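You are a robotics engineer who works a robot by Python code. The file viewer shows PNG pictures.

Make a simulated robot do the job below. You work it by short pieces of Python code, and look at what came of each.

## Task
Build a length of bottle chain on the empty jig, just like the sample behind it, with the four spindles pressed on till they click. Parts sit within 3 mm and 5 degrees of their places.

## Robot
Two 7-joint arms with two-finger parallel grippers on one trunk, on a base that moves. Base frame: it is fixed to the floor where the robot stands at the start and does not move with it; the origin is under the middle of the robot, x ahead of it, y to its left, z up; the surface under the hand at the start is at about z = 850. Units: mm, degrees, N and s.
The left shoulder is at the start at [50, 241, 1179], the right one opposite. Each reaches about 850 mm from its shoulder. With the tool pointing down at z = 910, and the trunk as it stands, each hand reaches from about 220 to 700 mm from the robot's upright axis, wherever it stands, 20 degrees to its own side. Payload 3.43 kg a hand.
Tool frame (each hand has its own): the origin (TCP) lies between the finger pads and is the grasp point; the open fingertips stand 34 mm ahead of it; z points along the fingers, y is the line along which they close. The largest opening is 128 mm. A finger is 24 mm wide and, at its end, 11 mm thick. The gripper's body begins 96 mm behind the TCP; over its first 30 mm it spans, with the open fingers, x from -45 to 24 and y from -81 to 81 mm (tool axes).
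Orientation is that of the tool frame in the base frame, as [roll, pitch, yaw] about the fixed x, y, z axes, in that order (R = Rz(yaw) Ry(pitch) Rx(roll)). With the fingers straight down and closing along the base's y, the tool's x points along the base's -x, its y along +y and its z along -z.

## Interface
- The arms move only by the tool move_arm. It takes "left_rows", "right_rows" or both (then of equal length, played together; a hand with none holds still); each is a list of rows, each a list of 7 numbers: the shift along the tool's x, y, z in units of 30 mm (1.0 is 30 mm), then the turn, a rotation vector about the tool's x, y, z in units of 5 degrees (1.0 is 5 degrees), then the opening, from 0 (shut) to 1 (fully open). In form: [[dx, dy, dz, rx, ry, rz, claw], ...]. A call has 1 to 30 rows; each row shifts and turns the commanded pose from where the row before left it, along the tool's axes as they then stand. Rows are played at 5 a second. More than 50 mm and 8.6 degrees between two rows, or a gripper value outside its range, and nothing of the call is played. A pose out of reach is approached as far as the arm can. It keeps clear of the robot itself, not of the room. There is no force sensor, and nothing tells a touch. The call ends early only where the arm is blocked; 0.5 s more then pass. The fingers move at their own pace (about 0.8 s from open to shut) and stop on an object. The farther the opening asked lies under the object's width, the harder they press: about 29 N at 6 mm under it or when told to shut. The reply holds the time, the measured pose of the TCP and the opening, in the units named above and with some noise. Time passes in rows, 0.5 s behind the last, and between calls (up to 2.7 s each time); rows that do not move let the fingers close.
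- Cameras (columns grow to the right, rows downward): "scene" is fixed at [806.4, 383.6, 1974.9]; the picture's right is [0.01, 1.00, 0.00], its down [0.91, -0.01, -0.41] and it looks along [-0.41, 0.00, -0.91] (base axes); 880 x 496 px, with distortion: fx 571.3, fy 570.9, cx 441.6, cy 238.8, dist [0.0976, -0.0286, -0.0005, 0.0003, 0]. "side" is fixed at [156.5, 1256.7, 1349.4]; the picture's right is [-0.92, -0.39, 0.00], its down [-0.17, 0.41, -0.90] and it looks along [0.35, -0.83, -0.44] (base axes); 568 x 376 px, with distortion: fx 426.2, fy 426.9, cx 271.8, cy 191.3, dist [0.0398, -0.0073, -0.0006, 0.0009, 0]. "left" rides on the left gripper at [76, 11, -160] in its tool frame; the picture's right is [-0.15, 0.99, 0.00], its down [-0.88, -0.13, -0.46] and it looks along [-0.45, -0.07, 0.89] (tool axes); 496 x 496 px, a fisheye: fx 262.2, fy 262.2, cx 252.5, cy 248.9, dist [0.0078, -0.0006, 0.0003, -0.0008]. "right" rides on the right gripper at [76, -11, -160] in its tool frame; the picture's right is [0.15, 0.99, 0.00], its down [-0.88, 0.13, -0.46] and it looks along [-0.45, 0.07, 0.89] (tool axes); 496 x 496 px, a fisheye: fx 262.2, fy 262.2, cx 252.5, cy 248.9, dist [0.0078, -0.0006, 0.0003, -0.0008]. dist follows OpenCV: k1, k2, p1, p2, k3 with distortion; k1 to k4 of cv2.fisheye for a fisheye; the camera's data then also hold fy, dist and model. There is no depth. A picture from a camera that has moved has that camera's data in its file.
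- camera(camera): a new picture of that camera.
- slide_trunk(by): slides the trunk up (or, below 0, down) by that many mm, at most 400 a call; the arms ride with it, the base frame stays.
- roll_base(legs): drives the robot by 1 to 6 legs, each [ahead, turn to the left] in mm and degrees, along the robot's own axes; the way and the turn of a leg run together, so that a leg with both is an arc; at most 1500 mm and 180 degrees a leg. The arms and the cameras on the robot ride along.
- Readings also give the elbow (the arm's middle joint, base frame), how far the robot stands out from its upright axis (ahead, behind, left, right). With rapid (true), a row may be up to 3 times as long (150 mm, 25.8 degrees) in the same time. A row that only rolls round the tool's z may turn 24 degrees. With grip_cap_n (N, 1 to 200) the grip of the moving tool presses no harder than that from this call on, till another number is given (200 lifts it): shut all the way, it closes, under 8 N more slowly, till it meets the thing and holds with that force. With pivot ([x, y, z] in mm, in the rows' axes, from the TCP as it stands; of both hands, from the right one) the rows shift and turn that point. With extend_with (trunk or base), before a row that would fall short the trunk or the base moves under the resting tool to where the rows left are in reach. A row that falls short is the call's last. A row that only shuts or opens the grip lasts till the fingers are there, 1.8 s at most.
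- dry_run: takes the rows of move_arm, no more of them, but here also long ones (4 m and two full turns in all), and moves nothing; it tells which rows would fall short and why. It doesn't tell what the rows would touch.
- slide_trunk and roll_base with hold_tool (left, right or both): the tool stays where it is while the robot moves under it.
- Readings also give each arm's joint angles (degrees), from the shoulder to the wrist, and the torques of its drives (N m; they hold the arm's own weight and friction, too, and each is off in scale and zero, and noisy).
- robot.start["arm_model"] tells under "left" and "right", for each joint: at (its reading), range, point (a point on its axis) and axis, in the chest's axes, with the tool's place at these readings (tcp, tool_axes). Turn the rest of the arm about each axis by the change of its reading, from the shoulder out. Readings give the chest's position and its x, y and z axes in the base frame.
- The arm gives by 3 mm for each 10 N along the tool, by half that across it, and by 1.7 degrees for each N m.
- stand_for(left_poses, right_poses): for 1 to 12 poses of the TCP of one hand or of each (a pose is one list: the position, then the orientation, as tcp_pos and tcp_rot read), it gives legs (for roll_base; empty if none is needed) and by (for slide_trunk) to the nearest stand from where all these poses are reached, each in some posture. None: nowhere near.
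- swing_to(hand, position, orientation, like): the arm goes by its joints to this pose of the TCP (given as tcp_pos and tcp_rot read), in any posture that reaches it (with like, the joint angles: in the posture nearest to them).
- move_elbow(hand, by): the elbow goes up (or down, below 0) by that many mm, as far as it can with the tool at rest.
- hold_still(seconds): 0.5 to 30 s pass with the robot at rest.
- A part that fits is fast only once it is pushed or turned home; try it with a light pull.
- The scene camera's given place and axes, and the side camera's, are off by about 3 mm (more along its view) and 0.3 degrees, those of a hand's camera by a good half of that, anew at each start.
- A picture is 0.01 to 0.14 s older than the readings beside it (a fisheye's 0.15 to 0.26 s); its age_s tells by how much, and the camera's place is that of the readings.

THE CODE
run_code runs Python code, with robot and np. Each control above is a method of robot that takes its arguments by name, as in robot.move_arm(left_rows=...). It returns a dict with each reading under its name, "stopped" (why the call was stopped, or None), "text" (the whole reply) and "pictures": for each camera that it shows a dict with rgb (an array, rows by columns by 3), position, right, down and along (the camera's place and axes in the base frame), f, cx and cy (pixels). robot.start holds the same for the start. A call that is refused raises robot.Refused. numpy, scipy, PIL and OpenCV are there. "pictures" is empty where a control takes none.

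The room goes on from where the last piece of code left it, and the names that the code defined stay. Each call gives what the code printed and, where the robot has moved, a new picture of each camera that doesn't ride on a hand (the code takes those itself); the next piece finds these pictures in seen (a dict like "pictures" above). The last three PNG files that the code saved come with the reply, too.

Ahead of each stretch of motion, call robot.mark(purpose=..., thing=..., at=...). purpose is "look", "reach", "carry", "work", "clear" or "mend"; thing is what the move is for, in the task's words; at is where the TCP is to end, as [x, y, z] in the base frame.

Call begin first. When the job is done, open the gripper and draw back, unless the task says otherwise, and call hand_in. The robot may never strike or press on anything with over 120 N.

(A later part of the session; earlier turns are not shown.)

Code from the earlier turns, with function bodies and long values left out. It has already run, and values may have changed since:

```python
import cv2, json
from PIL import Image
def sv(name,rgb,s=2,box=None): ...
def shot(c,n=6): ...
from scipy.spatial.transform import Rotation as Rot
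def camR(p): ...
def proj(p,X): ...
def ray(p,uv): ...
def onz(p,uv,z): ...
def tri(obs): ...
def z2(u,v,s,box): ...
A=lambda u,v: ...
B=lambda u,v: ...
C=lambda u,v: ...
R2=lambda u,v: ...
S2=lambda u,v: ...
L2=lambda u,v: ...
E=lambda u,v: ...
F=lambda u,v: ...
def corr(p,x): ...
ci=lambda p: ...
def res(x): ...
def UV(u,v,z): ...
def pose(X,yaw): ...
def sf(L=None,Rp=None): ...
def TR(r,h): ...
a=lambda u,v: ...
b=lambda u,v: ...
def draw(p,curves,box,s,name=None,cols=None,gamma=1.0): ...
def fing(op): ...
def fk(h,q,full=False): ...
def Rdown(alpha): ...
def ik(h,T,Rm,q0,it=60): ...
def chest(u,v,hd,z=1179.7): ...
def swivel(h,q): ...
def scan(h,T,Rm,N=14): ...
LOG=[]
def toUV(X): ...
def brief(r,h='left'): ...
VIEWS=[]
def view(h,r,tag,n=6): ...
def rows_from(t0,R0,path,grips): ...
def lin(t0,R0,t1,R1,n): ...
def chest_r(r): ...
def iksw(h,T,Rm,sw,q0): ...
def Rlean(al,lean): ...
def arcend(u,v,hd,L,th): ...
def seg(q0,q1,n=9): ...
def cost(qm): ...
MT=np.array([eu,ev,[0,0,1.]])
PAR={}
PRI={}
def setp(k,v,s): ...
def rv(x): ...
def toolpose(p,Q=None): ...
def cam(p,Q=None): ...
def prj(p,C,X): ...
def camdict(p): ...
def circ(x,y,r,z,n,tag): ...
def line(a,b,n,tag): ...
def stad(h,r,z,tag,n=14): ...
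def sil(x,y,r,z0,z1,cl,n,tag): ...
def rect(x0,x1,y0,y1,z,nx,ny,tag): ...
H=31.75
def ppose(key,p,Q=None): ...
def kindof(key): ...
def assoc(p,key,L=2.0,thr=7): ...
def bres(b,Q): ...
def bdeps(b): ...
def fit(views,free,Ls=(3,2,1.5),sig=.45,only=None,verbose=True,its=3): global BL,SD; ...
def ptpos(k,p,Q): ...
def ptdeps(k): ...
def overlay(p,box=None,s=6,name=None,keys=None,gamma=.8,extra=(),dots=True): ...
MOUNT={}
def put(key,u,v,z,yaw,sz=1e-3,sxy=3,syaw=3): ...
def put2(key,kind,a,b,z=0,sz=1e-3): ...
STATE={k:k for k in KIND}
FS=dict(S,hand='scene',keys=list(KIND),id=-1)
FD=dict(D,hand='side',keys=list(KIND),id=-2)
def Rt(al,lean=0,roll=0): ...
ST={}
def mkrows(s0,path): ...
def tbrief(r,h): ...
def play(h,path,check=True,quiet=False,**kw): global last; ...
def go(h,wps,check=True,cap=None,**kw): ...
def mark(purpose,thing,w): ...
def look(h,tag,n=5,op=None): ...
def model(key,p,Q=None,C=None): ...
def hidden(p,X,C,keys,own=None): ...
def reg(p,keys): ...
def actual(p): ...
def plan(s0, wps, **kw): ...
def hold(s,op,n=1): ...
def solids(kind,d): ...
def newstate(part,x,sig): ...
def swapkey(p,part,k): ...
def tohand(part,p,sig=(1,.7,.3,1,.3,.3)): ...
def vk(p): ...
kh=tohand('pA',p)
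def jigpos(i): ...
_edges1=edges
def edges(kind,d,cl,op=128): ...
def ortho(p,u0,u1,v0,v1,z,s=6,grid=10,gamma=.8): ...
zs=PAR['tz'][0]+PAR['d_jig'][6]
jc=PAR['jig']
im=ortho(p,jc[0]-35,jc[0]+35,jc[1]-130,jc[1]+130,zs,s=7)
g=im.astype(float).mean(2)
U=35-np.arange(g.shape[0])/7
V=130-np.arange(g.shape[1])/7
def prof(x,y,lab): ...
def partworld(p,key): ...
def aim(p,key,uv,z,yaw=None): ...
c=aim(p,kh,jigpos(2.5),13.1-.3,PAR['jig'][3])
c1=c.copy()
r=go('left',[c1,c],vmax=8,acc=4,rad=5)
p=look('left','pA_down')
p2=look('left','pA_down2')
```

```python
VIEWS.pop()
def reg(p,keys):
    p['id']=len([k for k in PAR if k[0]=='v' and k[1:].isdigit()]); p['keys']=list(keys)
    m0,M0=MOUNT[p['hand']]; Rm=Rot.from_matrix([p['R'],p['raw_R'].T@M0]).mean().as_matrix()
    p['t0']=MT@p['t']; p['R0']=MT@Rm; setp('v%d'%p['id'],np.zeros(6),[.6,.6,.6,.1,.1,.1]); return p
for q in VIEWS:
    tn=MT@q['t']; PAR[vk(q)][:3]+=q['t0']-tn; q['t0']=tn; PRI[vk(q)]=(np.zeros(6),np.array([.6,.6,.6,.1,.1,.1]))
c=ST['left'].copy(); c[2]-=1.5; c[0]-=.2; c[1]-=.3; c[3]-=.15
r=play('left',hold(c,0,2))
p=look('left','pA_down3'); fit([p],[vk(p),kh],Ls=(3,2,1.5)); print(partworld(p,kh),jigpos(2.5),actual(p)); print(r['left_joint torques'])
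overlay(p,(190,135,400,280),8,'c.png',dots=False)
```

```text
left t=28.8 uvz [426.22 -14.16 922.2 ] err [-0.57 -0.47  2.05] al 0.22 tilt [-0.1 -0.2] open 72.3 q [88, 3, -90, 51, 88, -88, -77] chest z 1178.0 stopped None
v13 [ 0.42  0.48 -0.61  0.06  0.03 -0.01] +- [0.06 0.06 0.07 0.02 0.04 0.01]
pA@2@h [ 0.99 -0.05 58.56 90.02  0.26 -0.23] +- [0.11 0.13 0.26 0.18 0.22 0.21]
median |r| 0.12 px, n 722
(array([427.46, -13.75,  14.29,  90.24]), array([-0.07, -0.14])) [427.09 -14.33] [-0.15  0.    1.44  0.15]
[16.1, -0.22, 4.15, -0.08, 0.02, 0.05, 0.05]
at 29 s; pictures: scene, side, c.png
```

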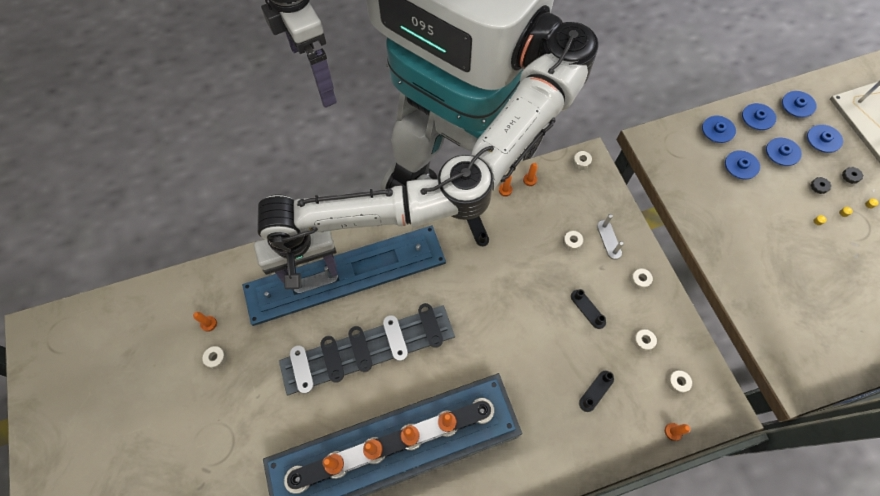

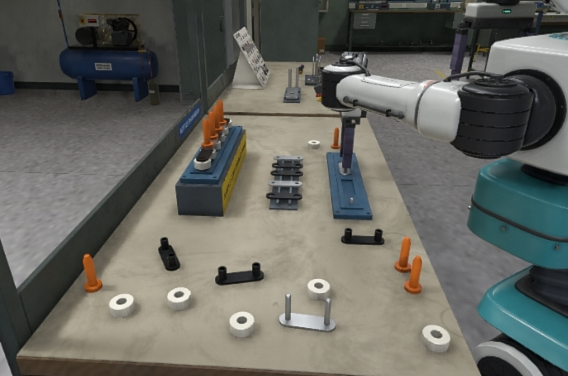

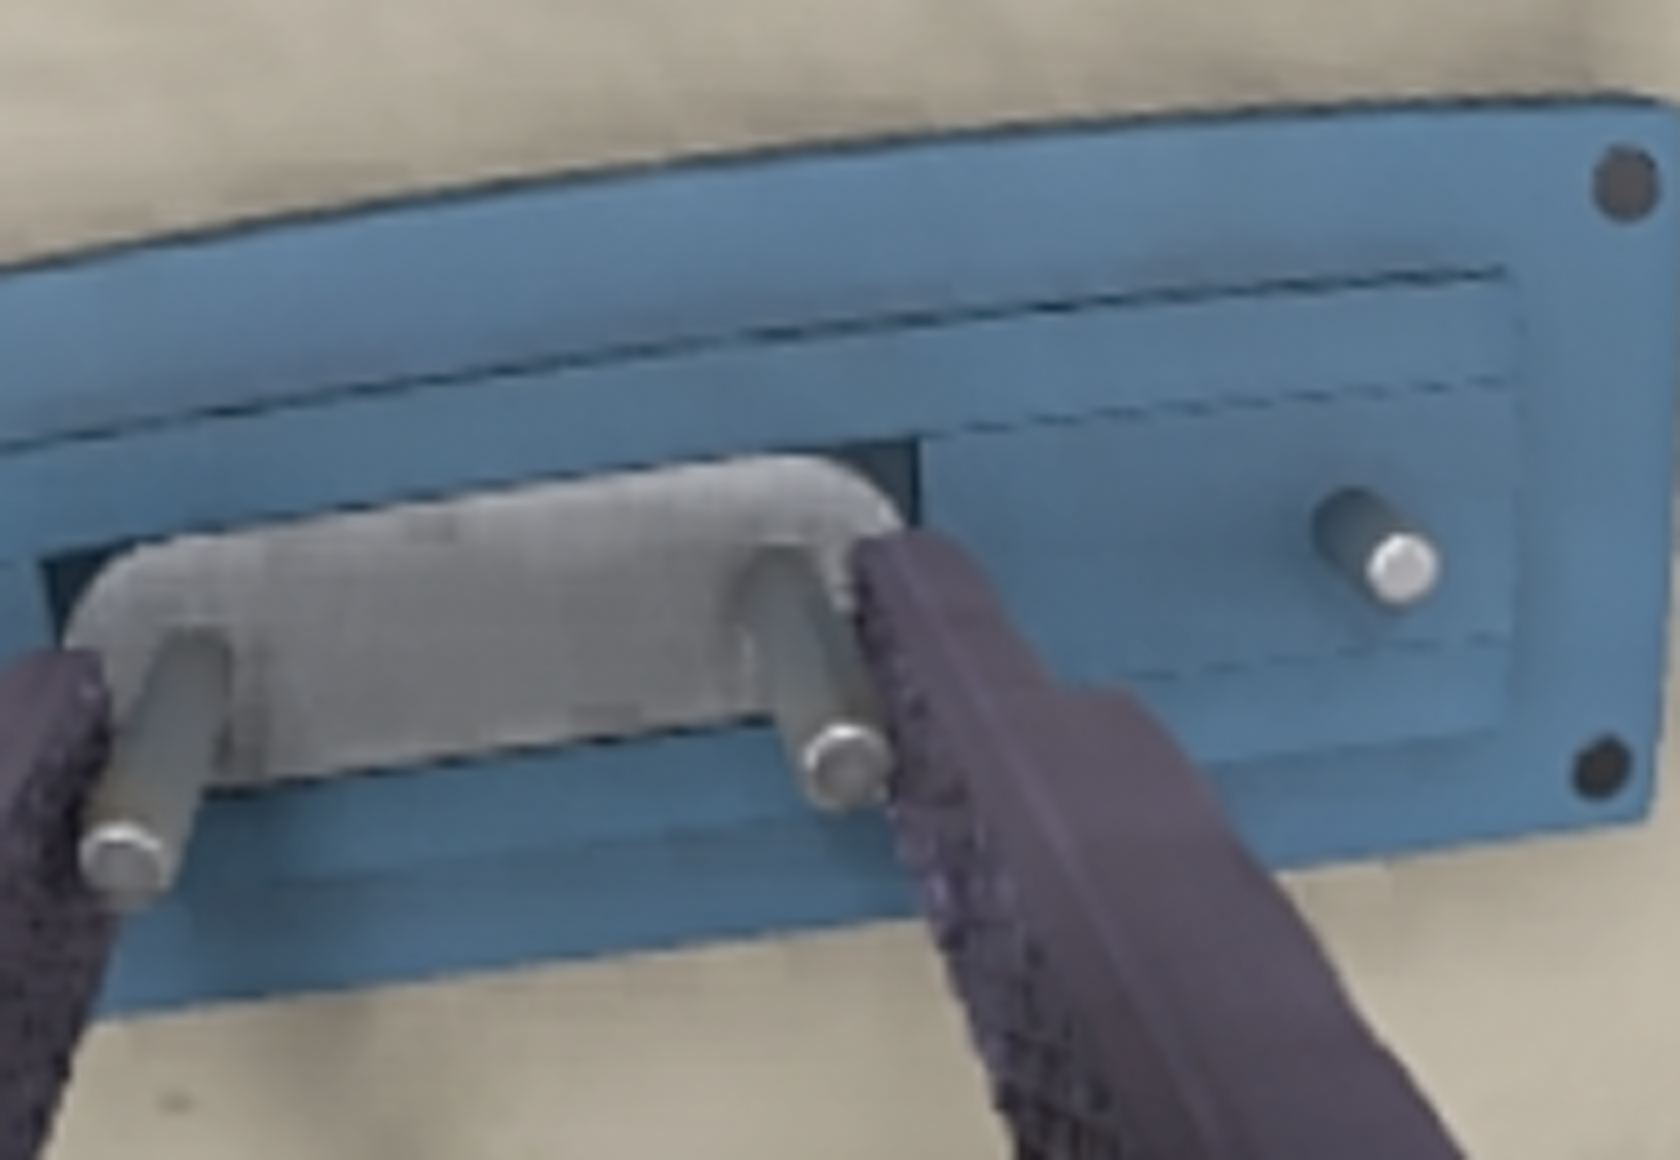

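```python
def release(h,op,dz,thing,n=2,dxy=(0,0),**kw):
    s=ST[h].copy(); w=s.copy(); w[5]=op; w[2]+=dz; w[:2]+=dxy
    mark('clear',thing,w); s1=s.copy(); s1[5]=op
    return play(h,np.vstack([hold(s,op,n),plan(s1,[w],**kw)]))
def placed(part,p,z=None,sig=(1,1,.7,1,1e-3,1e-3)):
    w,_=partworld(p,STATE[part]); return newstate(part,[w[0],w[1],w[2] if z is None else z,w[3],0,0],sig)
kA=placed('pA',p)
r=release('left',88,48,'first pin link')
p=look('left','pA_after'); fit([p],[vk(p),kA],Ls=(3,2,1.5))
overlay(p,(190,135,400,280),6,'a.png')
x=PAR['pB']; al=x[3]+90
w=[x[0]-.5,x[1],907.5,al,0,88]
mark('reach','second pin link',w)
path=plan(ST['left'],[[470,120,980,15,0,88],[570,400,985,60,0,88],[x[0]-.5,x[1],975,al,0,88],w],rad=90); print(len(path))
r=play('left',np.vstack([path,hold(w,88),hold(w,0)]),grip_cap_n=16)
p=look('left','pB_grip')
k=newstate('pB',PAR['pB'],[1.5,1.5,1e-3,1.5,1e-3,1e-3]); swapkey(p,'pB',k)
fit([p],[vk(p),k],Ls=(3,2,1.5)); print(actual(p)); overlay(p,(170,170,350,310),8,'b.png'); kh=tohand('pB',p)
```

```text
left t=30.9 uvz [427.1  -14.03 967.1 ] err [ 0.31 -0.35 -1.05] al 0.22 tilt [-0.2 -0.2] open 88.4 q [91, 3, -87, 51, 89, -93, -77] chest z 1177.9 stopped None
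v14 [-1.43 -0.19 -0.56 -0.02  0.01 -0.01] +- [0.09 0.07 0.08 0.02 0.04 0.01]
pA@3 [427.48 -13.63  14.58  90.25   0.     0.  ] +- [0.13 0.1  0.42 0.18 0.   0.  ]
median |r| 0.11 px, n 973
20
left t=36.4 uvz [530.05 602.05 906.  ] err [-2.78 -0.24 -1.5 ] al 84.12 tilt [-0.02 -0.2 ] open 72.6 q [93, 138, -100, 140, 83, -87, -39] chest z 1175.3 stopped None
v15 [ 1.07  0.42  0.12 -0.    0.05  0.03] +- [0.11 0.08 0.08 0.08 0.04 0.02]
pB@1 [532.44 602.26   0.    -5.72   0.     0.  ] +- [0.21 0.1  0.   0.21 0.   0.  ]
median |r| 0.20 px, n 355
[-1.71  0.17 -1.38 -0.18]
in hand pB@2@h [  0.08   1.37  57.38 -89.9   -0.03  -0.15]
at 36 s; pictures: scene, side, a.png, b.png
```

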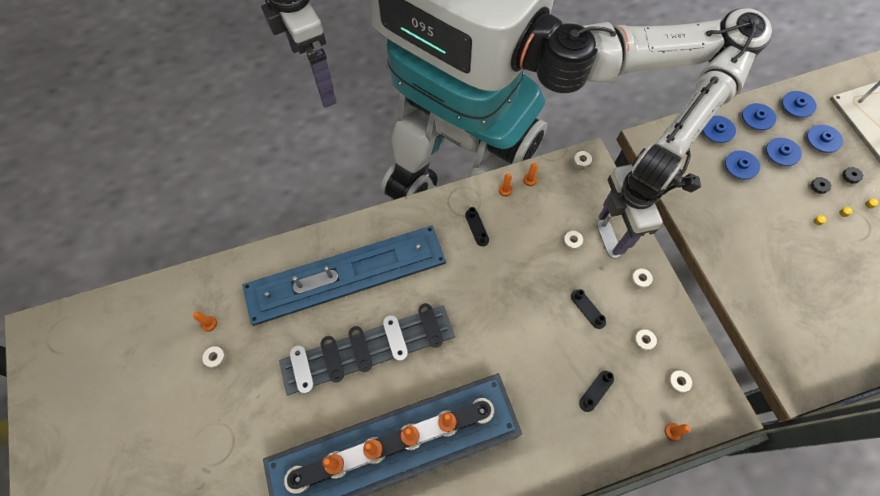

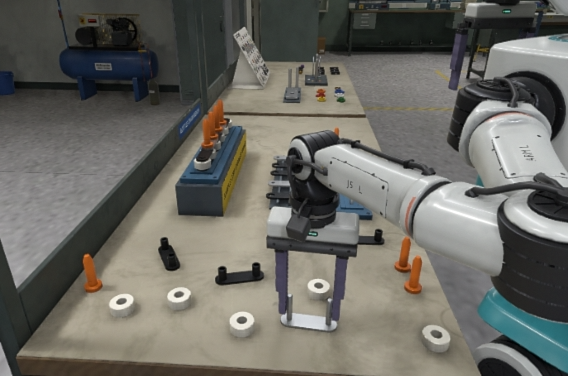

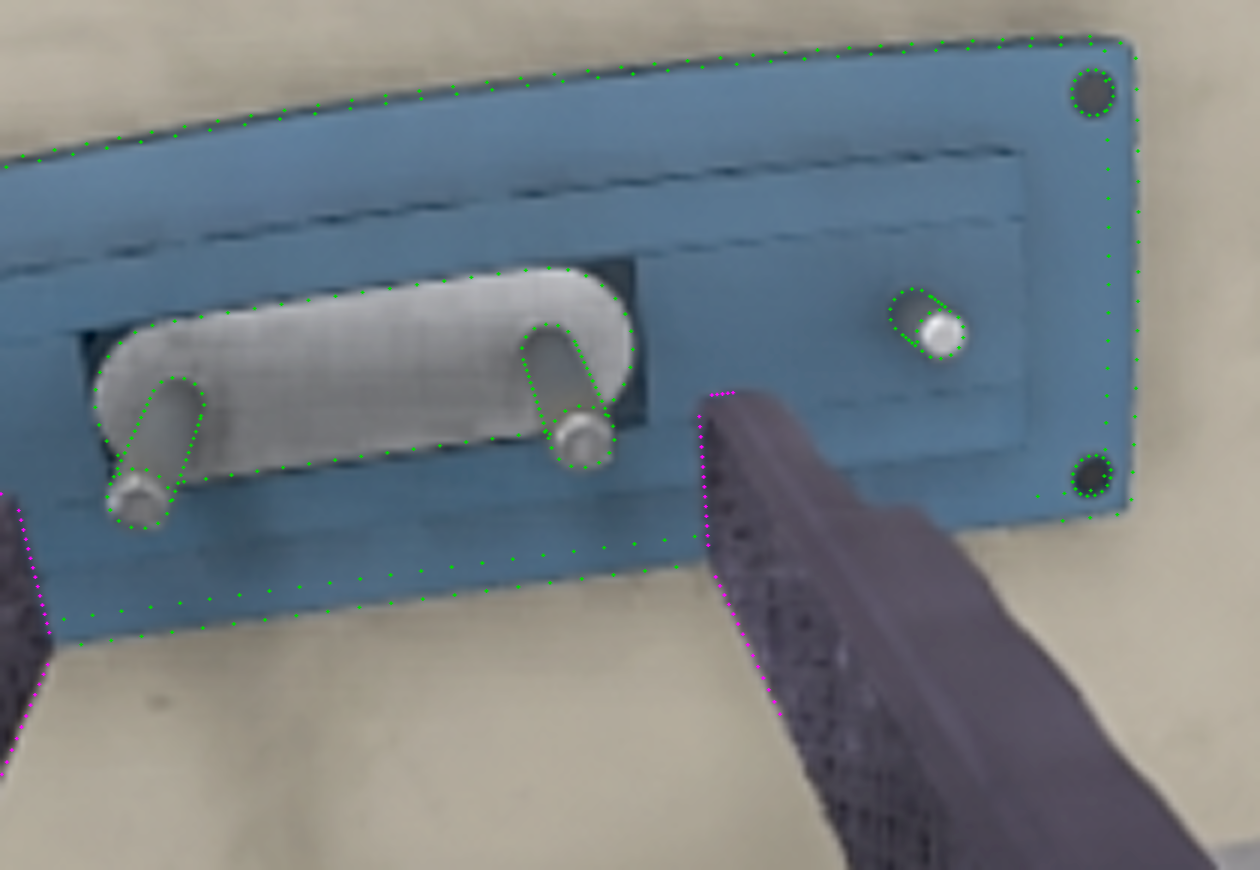

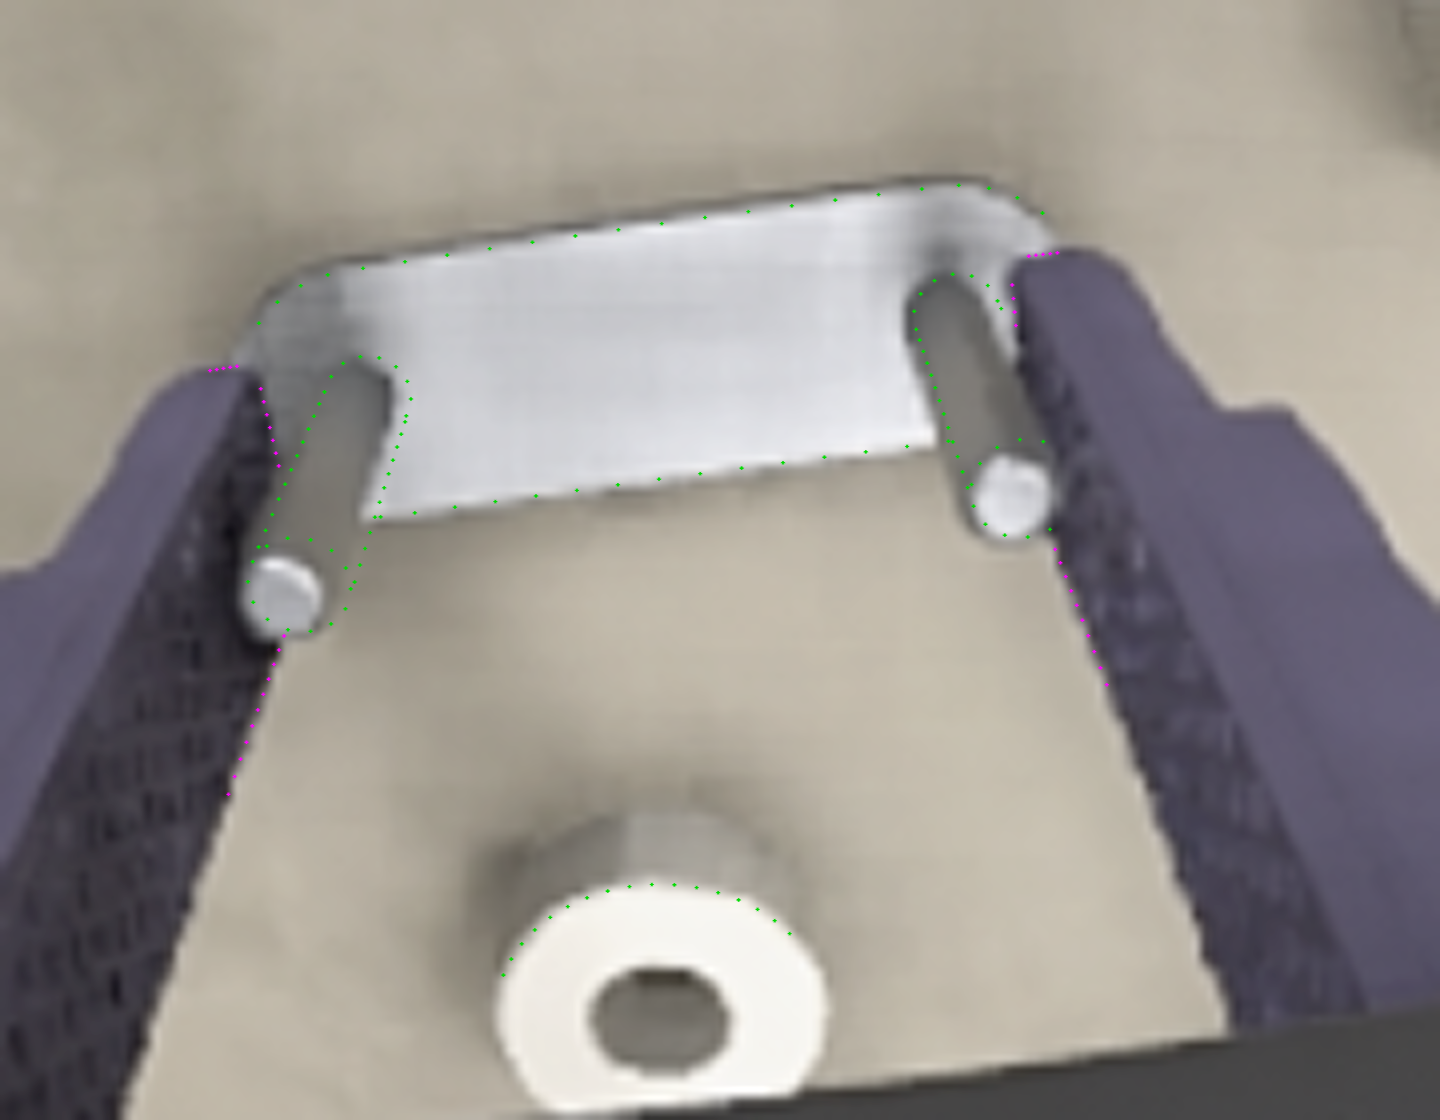

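```python
def gripfit(part,p,k=None,sz=1e-3,syaw=1.5,tilt=1e-3):
    if k is None:
        k0=STATE[part]; p['skip']=[k0]; fit([p],[vk(p)],Ls=(3,2,1.5),verbose=False); p['skip']=[]
        k=newstate(part,PAR[k0],[1.5,1.5,sz,syaw,tilt,tilt]); swapkey(p,part,k)
    t,Rm=toolpose(p); o,_=ppose(k,p); y=(o-t)@Rm[:,1]; PAR[k][:2]-=y*Rm[:2,1]
    fit([p],[vk(p),k],Ls=(2.5,2,1.5,1.5),its=4); print('actual-cmd',actual(p)); STATE[part]=k; return k
k=gripfit('pB',p,k)
VIEWS=[q for q in VIEWS if q['tag'] not in ('pA_down',)]
fit(VIEWS+[FS,FD],list(PAR),Ls=(1.5,1.5),its=2,verbose=False)
for kk in ['m_left','tz','d_pin','d_jig',kA,k,'jig',vk(p)]: print(kk,PAR[kk],SD[kk])
overlay(p,(170,170,350,310),6,'b.png'); kh=tohand('pB',p)
s=ST['left']; J=jigpos(4.5); w=[J[0],J[1],PAR['tz'][0]+19+16+PAR[kh][2],0,0,0]
mark('carry','second pin link',w)
path=plan(s,[[s[0]+3,s[1],975,s[3],0,0],[565,400,980,55,0,0],[J[0]+10,J[1]+25,968,0,0,0],w],rad=70)
r=play('left',np.vstack([path,hold(w,0,1)]))
p=look('left','pB_hover'); fit([p],[vk(p),kh],Ls=(3,2,1.5,1.5)); print(actual(p)); overlay(p,(110,135,400,280),6,'c.png')
c=aim(p,kh,jigpos(4.5),14.3-.7,PAR['jig'][3])
```

```text
v15 [1.06 0.39 0.14 0.04 0.04 0.03] +- [0.11 0.08 0.08 0.08 0.04 0.02]
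pB@1 [531.   602.49   0.    -5.57   0.     0.  ] +- [0.12 0.08 0.   0.16 0.   0.  ]
median |r| 0.19 px, n 387
actual-cmd [-1.73  0.15 -1.36 -0.18]
median |r| 0.10 px, n 13584
m_left [-1.13  1.36  2.67  0.21 -0.03 -0.12] [0.16 0.12 0.25 0.03 0.04 0.03]
tz [848.78] [0.3]
d_pin [14.29  4.62  4.6  53.9 ] [0.03 0.11 0.02 0.2 ]
d_jig [204.82  44.78  13.   196.11  36.08   4.23  18.24   4.37  32.38] [0.1  0.04 0.12 0.1  0.06 0.04 0.24 0.08 0.25]
pA@3 [427.26 -13.56  14.46  90.28   0.     0.  ] [0.25 0.22 0.43 0.18 0.   0.  ]
pB@1 [530.56 602.33   0.    -5.58   0.     0.  ] [0.26 0.23 0.   0.16 0.   0.  ]
jig [426.81  49.22   0.    90.06   0.     0.  ] [0.2  0.19 0.   0.03 0.   0.  ]
v15 [0.63 0.29 0.25 0.02 0.03 0.03] [0.25 0.24 0.21 0.08 0.05 0.04]
in hand pB@3@h [  0.1   -0.1   57.47 -89.76  -0.01  -0.12]
left t=40.7 uvz [427.68 114.13 942.  ] err [0.94 1.41 0.75] al 0.02 tilt [-0.   0.2] open 12.9 q [89, 28, -88, 94, 89, -92, -59] chest z 1176.9 stopped None
v16 [-1.29 -0.56 -1.17 -0.11  0.02  0.06] +- [0.07 0.05 0.06 0.02 0.05 0.01]
pB@3@h [  0.02  -0.26  57.48 -89.37  -0.    -0.12] +- [0.57 0.28 0.3  0.8  0.3  0.3 ]
median |r| 0.10 px, n 798
[-0.35  0.86 -0.42  0.09]
part [426.44 113.85  34.57 -89.28] tilt [-0.14 -0.02] target [426.75 112.72] 90.06092089389146 shift [  0.31  -1.13 -20.97  -0.66]
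at 41 s; pictures: scene, side, b.png, c.png
```

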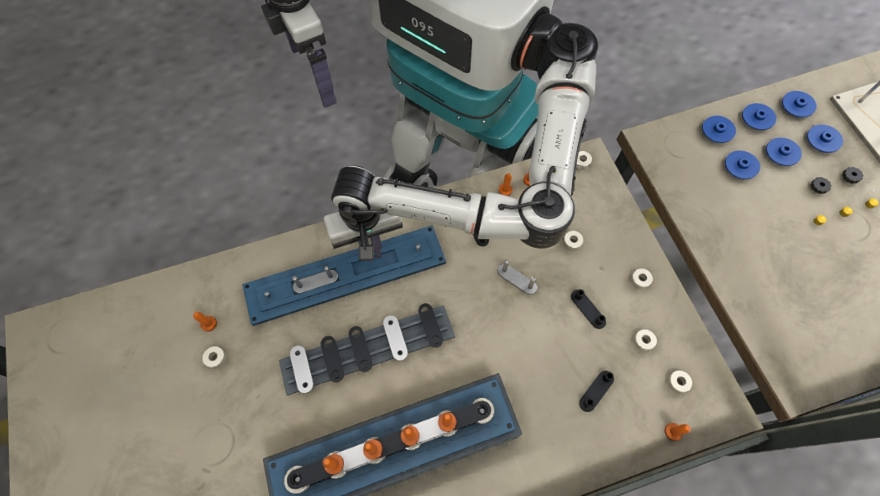

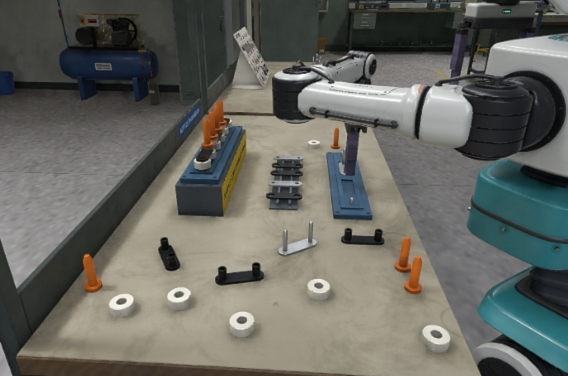

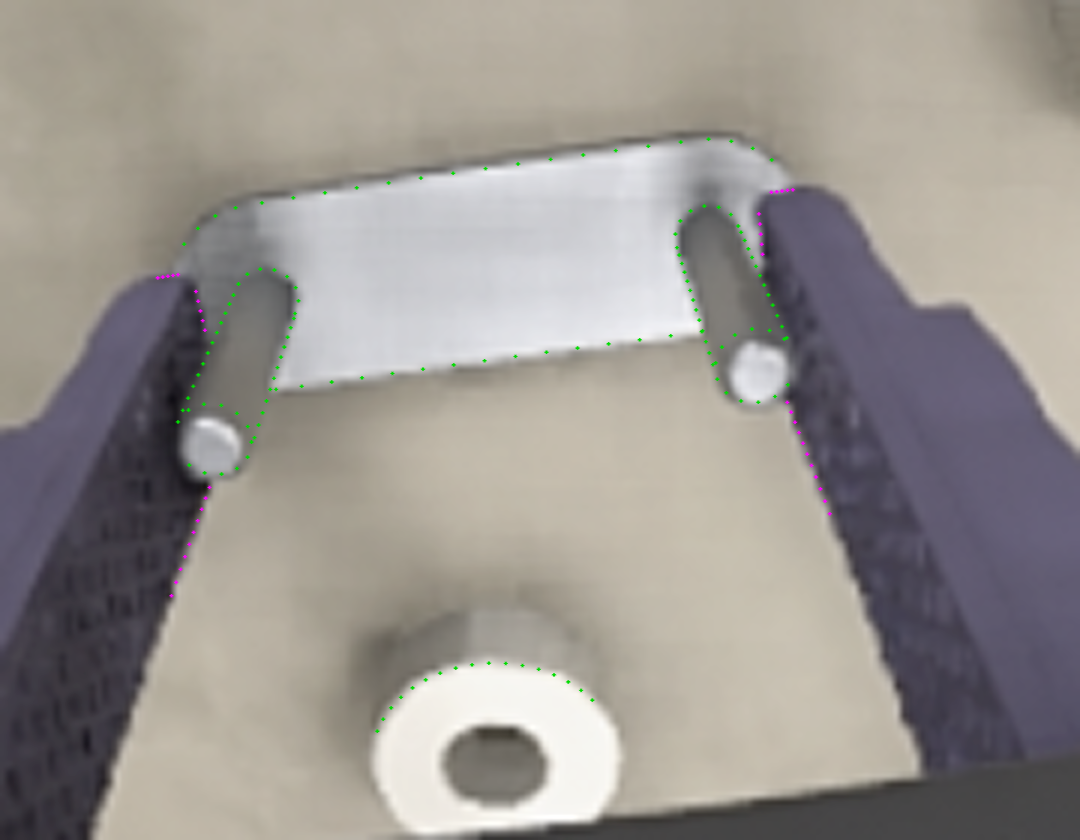

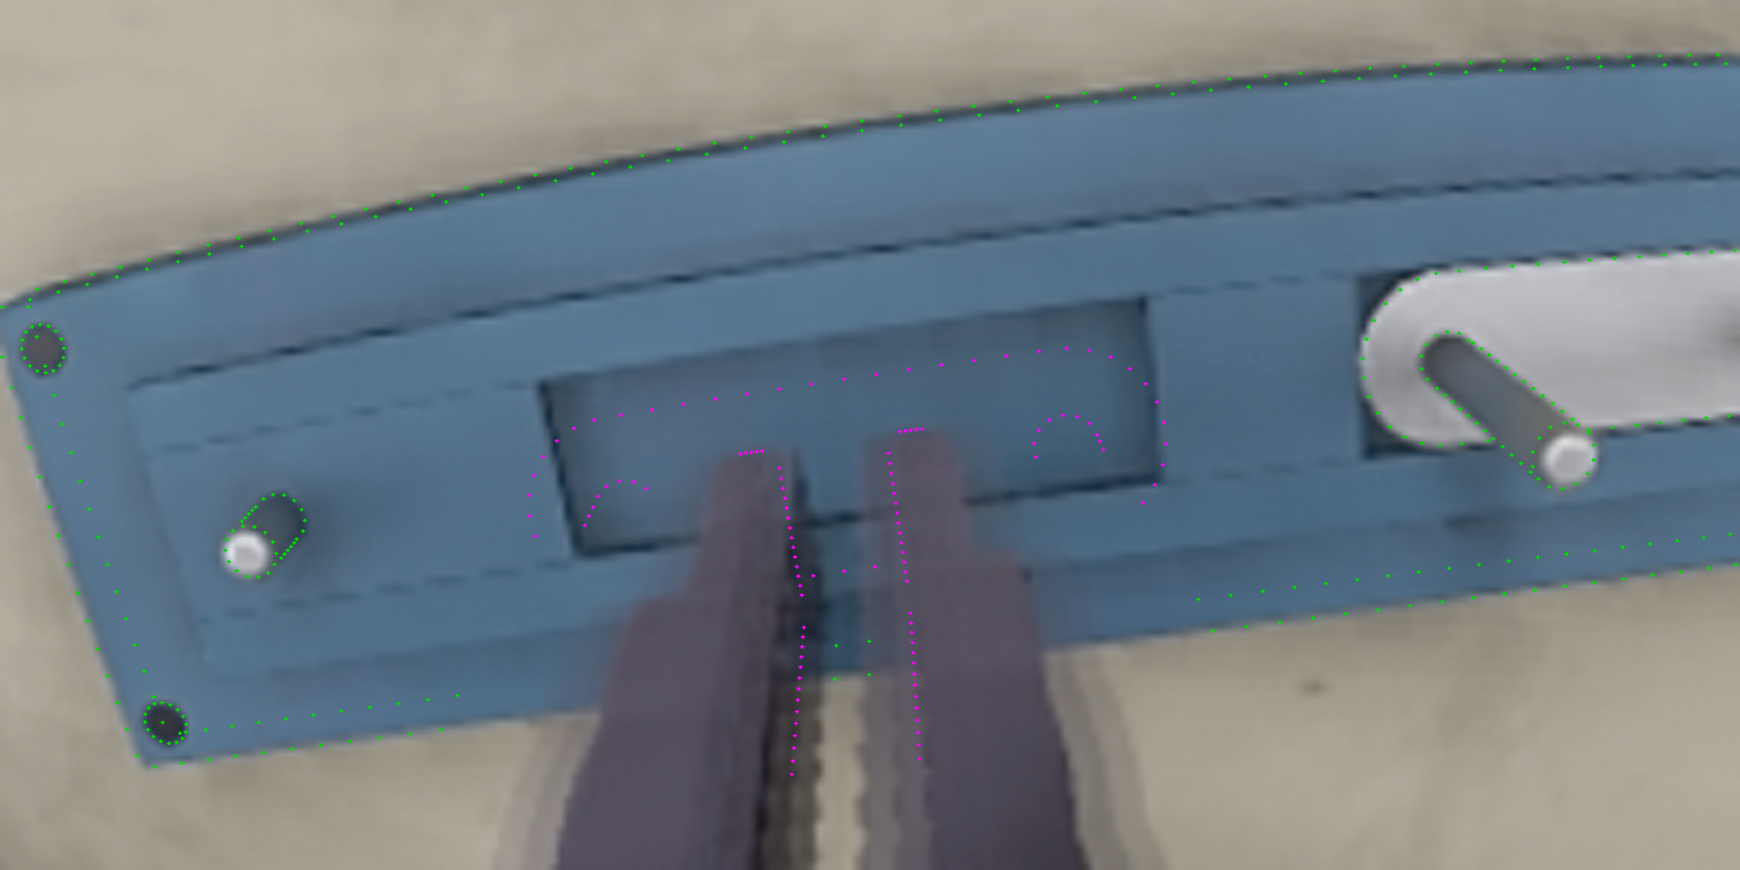

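```python
VIEWS.pop()
NF=[0]
def fixed(c,n=6):
    q=shot(c,n); NF[0]+=1; q.update(hand=c,keys=list(STATE.values()),id=-10-NF[0]); q['keys']=[k for k in q['keys'] if not k.endswith('@h')]; return q
fs,fd=fixed('scene'),fixed('side')
a_=onz(camdict(fs),[[503,268],[531,288]],PAR['tz'][0]+4.6); print(a_)
m=a_.mean(0); d=a_[1]-a_[0]
k=newstate('pB',[m[0],m[1],0,np.degrees(np.arctan2(d[1],d[0])),0,0],[5,5,1e-3,8,1e-3,1e-3])
for q in (fs,fd): swapkey(q,'pB',k)
fit([fs,fd],[k],Ls=(4,3,2,1.5,1.5),only=[k],its=4)
overlay(fs,(455,140,710,450),5,'a.png'); overlay(fd,(70,140,460,360),4,'b.png')
print([ (l[2]['time_s'],l[2]['left_opening']) for l in LOG], len(path))
```

```text
[[522.44 364.01 853.38]
 [582.33 402.26 853.38]]
pB@4 [552.6  382.71   0.    34.98   0.     0.  ] +- [0.1  0.12 0.   0.25 0.   0.  ]
median |r| 0.10 px, n 252
[(21.1, 97.1), (23.6, 72.4), (26.9, 72.3), (28.3, 72.3), (28.8, 72.3), (30.9, 88.4), (36.4, 72.6), (40.7, 12.9)] 18
at 41 s; pictures: a.png, b.png
```

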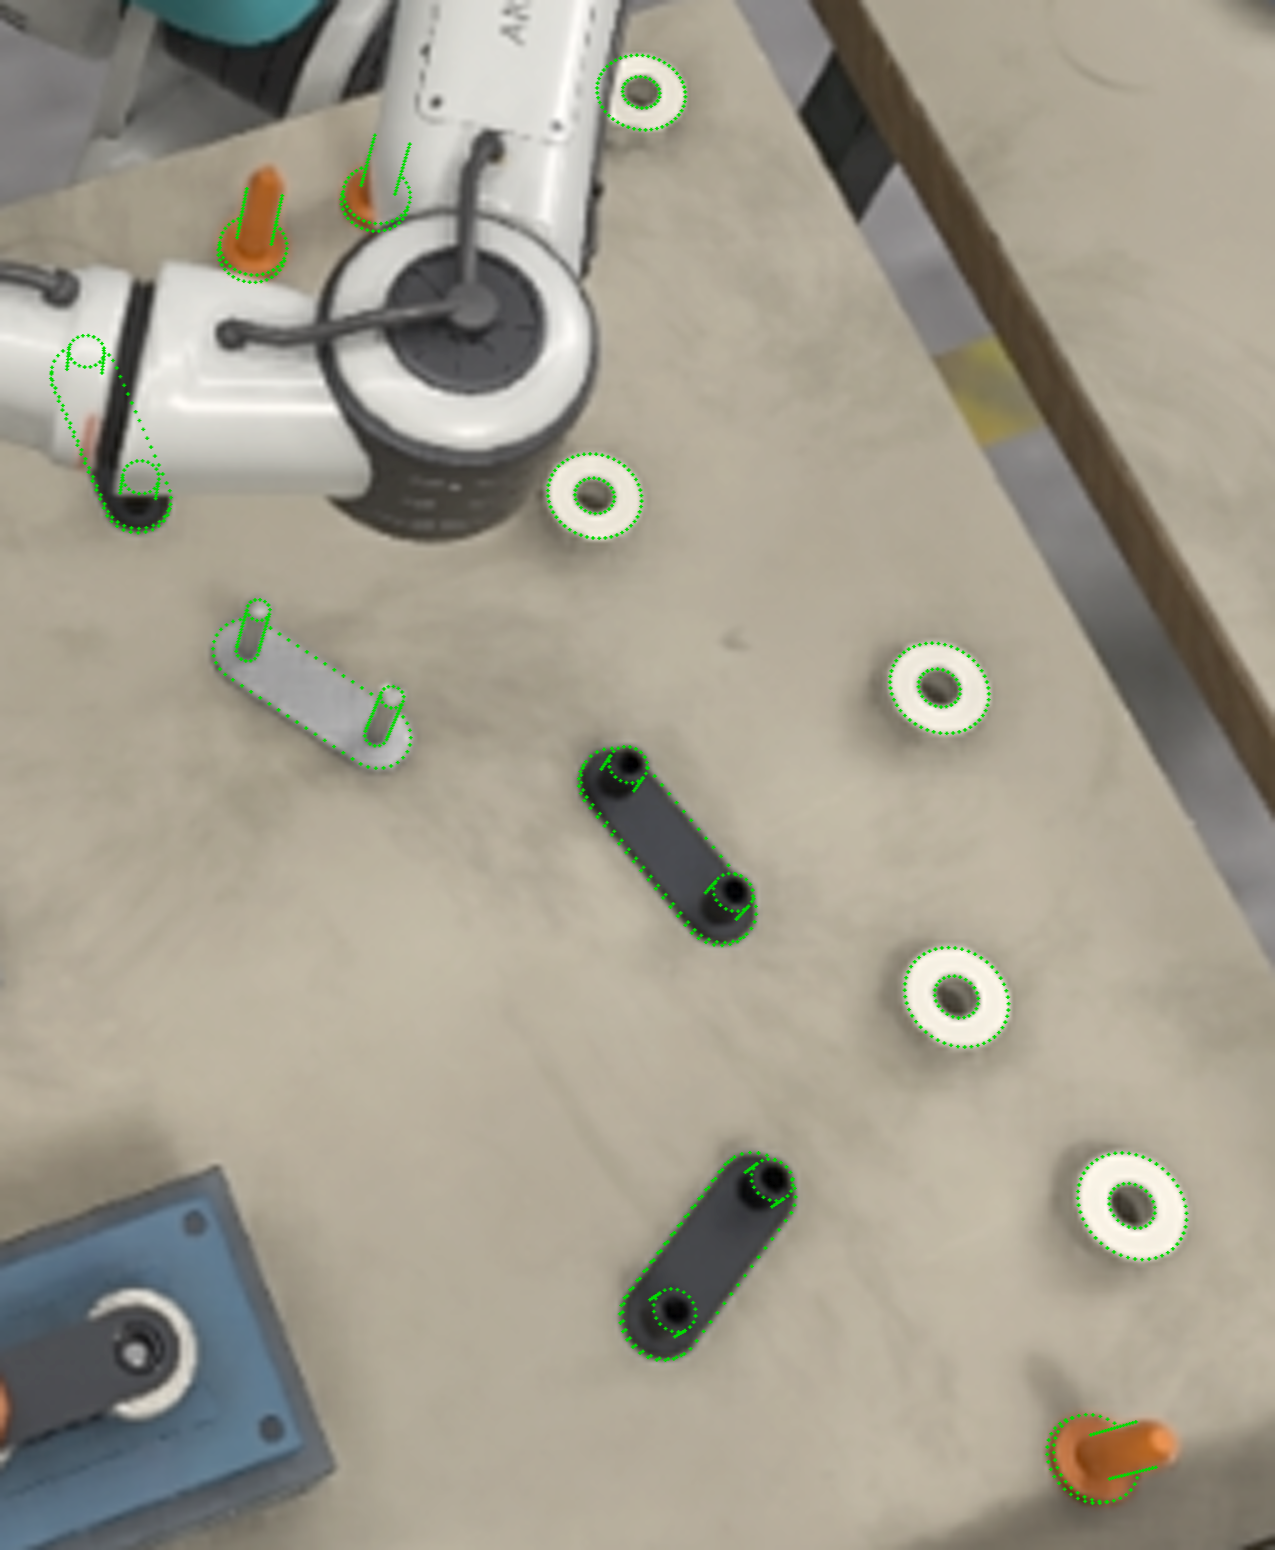

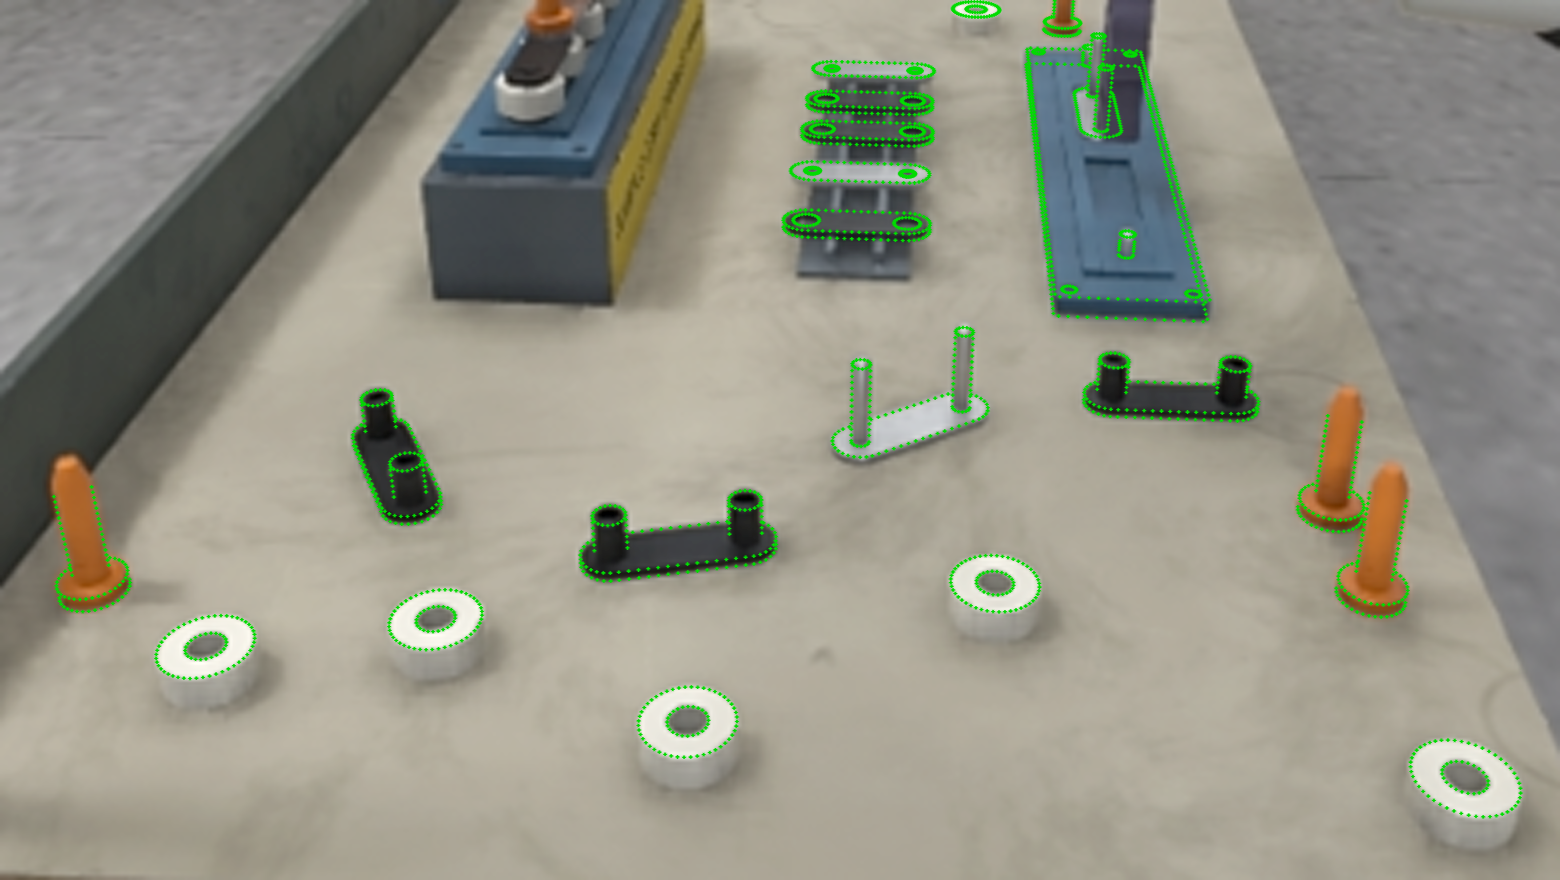

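```python
def gripfit(part,p,k=None,sz=1e-3,syaw=1.5,tilt=1e-3,y0=0):
    if k is None:
        k0=STATE[part]; p['skip']=[k0]; fit([p],[vk(p)],Ls=(3,2,1.5),verbose=False); p['skip']=[]
        k=newstate(part,PAR[k0],[1.5,1.5,sz,syaw,tilt,tilt]); swapkey(p,part,k)
    t,Rm=toolpose(p); o,_=ppose(k,p); y=(o-t)@Rm[:,1]-y0; PAR[k][:2]-=y*Rm[:2,1]
    fit([p],[vk(p),k],Ls=(2.5,2,1.5,1.5),its=4); print('actual-cmd',actual(p)); STATE[part]=k; return k
x=PAR[STATE['pB']]; al=x[3]-90; g=x[:2]-H*Rt(al)[:2,1]; print(g)
w=[g[0],g[1],848.8+16+34,al,0,34]
mark('mend','fallen pin link',w)
s=ST['left']
path=plan(s,[[s[0]+15,s[1]+35,968,-8,0,34],[g[0],g[1],968,al,0,34],w],rad=50,vmax=38); print(len(path))
r=play('left',np.vstack([path,hold(w,34),hold(w,0)]),grip_cap_n=200)
p=look('left','pB_grip2'); k=gripfit('pB',p,y0=H,syaw=3,sz=.3,tilt=.5)
overlay(p,(190,160,390,310),8,'b.png')
```

```text
[578.61 400.91]
13
left t=44.9 uvz [580.41 400.08 899.3 ] err [ 1.8  -0.84  0.5 ] al -54.88 tilt [-0.12  0.16] open 8.9 q [82, 89, -90, 125, 85, -84, -145] chest z 1175.3 stopped None
median |r| 0.19 px, n 362
v17 [-0.77 -0.86 -0.7  -0.06 -0.   -0.02] +- [0.1  0.08 0.07 0.05 0.04 0.02]
pB@5 [552.96 382.63   0.02  34.81   0.35  -0.05] +- [0.18 0.12 0.28 0.21 0.22 0.3 ]
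median |r| 0.19 px, n 437
actual-cmd [ 1.04 -1.7  -0.2   0.05]
at 45 s; pictures: scene, side, b.png
```

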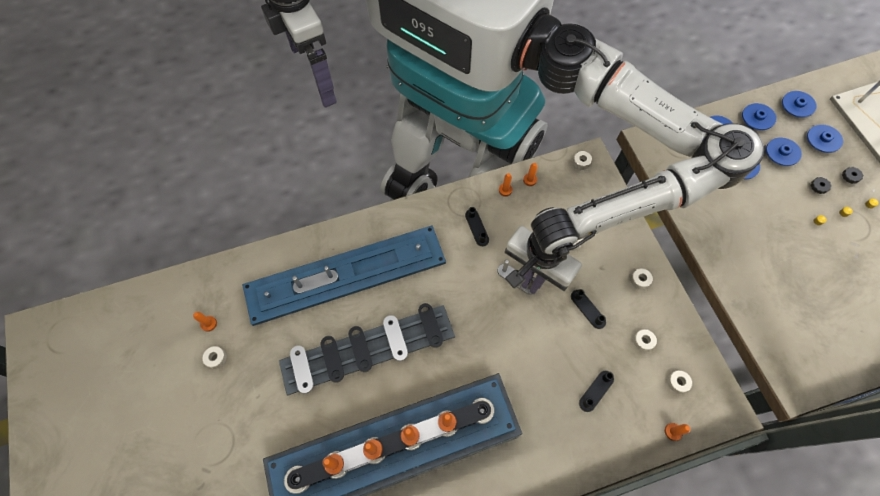

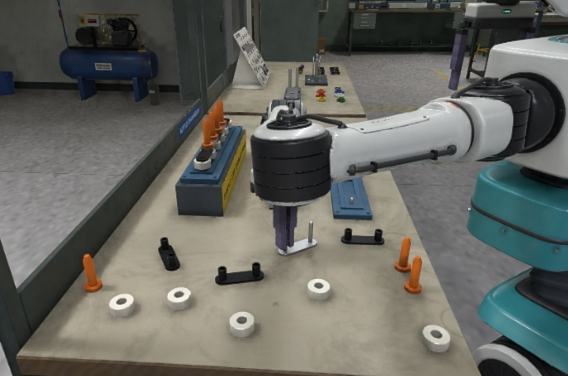

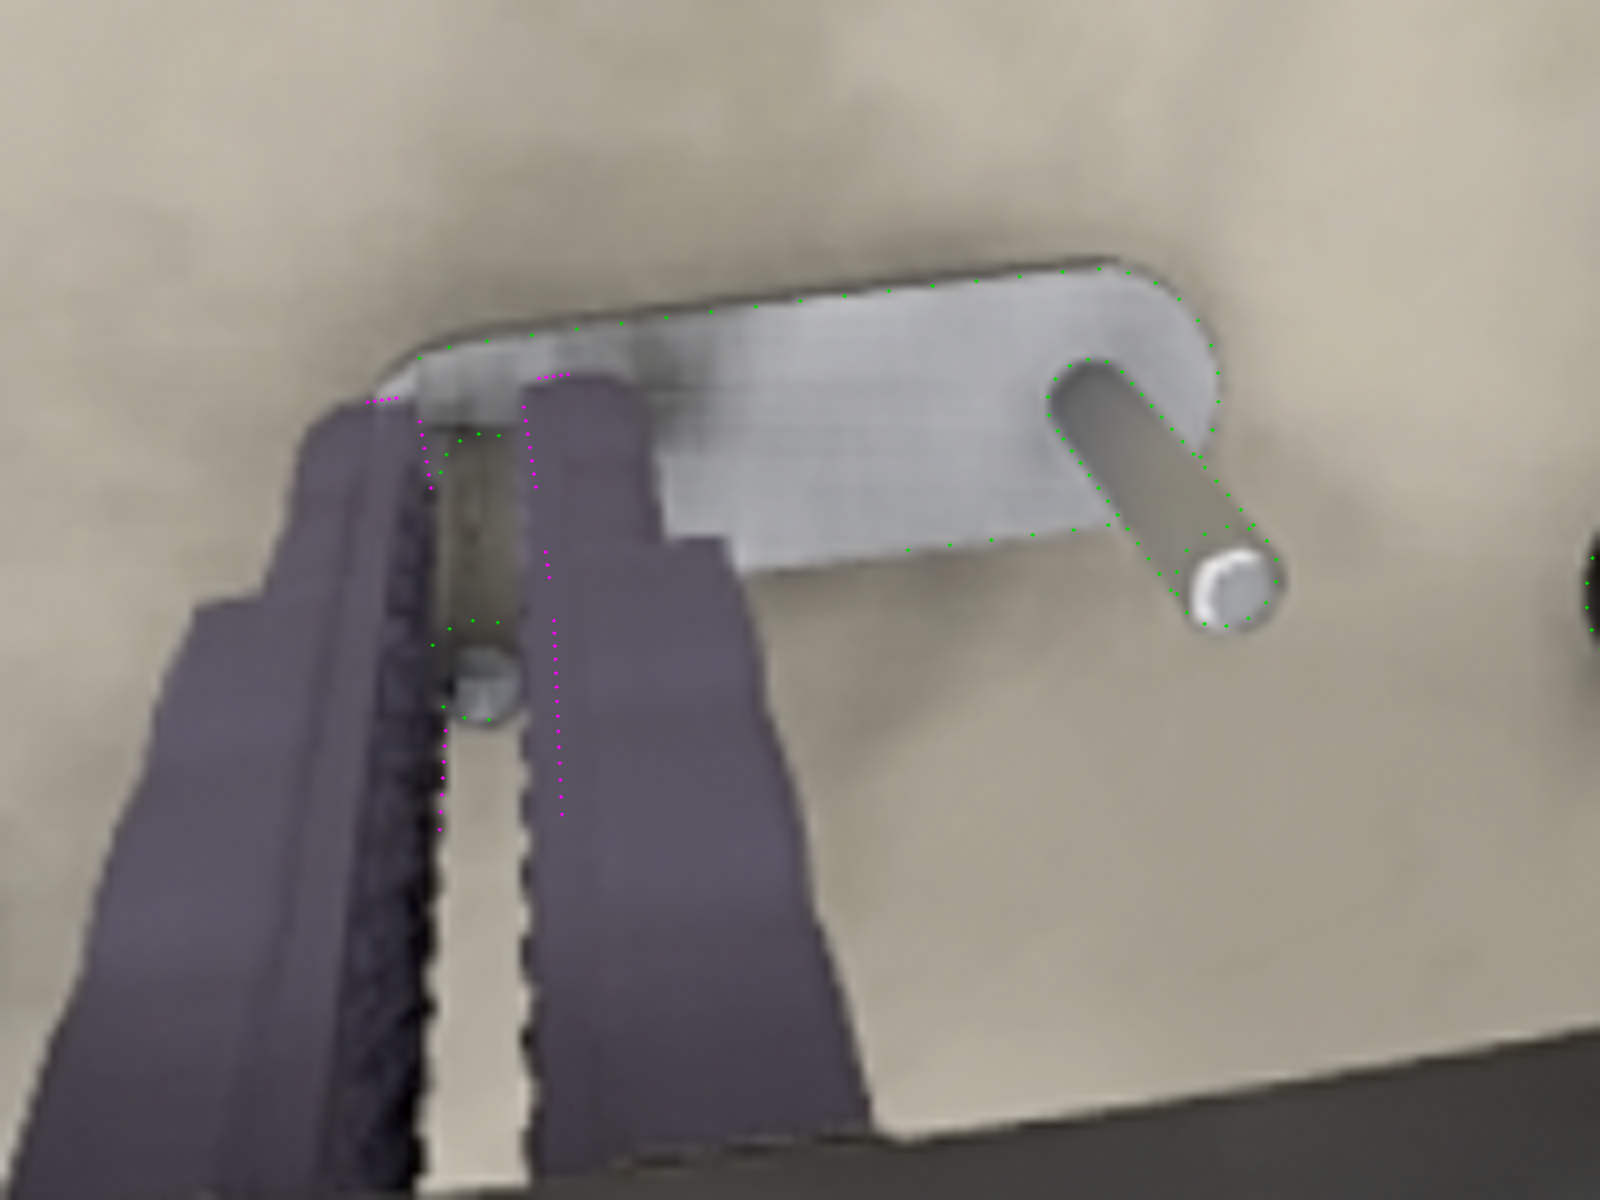

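```python
_look0=look
def look(h,tag,n=5,op=None):
    p=_look0(h,tag,n,op)
    if p['open']<40: p['keys'].remove('fing@h')
    return p
p['keys'].remove('fing@h')
kh=tohand('pB',p,sig=(1,.5,.4,3,.6,.6))
s=ST['left']; J=jigpos(5); w=[J[0],J[1],PAR['tz'][0]+19+14+PAR[kh][2],0,0,0]
mark('carry','second pin link',w)
path=plan(s,[[s[0],s[1],950,s[3],0,0],[J[0]+12,J[1]+14,952,0,0,0],w],rad=40,vmax=32,wmax=6,acc=12); print(len(path))
r=play('left',np.vstack([path,hold(w,0,2)]))
p=look('left','pB_hover'); fit([p],[vk(p),kh],Ls=(3,2,1.5,1.5)); print(actual(p)); overlay(p,(150,135,440,280),6,'c.png')
c=aim(p,kh,jigpos(4.5),14.3-.7,PAR['jig'][3])
```

```text
in hand pB@6@h [-1.65 31.32 49.83 89.78  0.3   0.16]
15
left t=48.3 uvz [426.36 144.56 930.5 ] err [-0.35  0.09 -1.11] al -0.18 tilt [-0.2  0. ] open 8.9 q [88, 33, -89, 102, 88, -90, -57] chest z 1176.5 stopped None
v18 [ 0.07 -0.32 -0.23  0.03  0.03 -0.  ] +- [0.07 0.05 0.07 0.02 0.05 0.01]
pB@6@h [-1.38 31.5  49.67 89.32  0.19 -0.12] +- [0.14 0.13 0.34 0.22 0.26 0.26]
median |r| 0.11 px, n 734
[-0.28 -0.22 -1.34 -0.18]
part [424.75 112.75  31.82  89.14] tilt [ 0.12 -0.2 ] target [426.75 112.72] 90.06092089389146 shift [  1.49  -0.01 -18.22   0.92]
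at 48 s; pictures: scene, side, c.png
```

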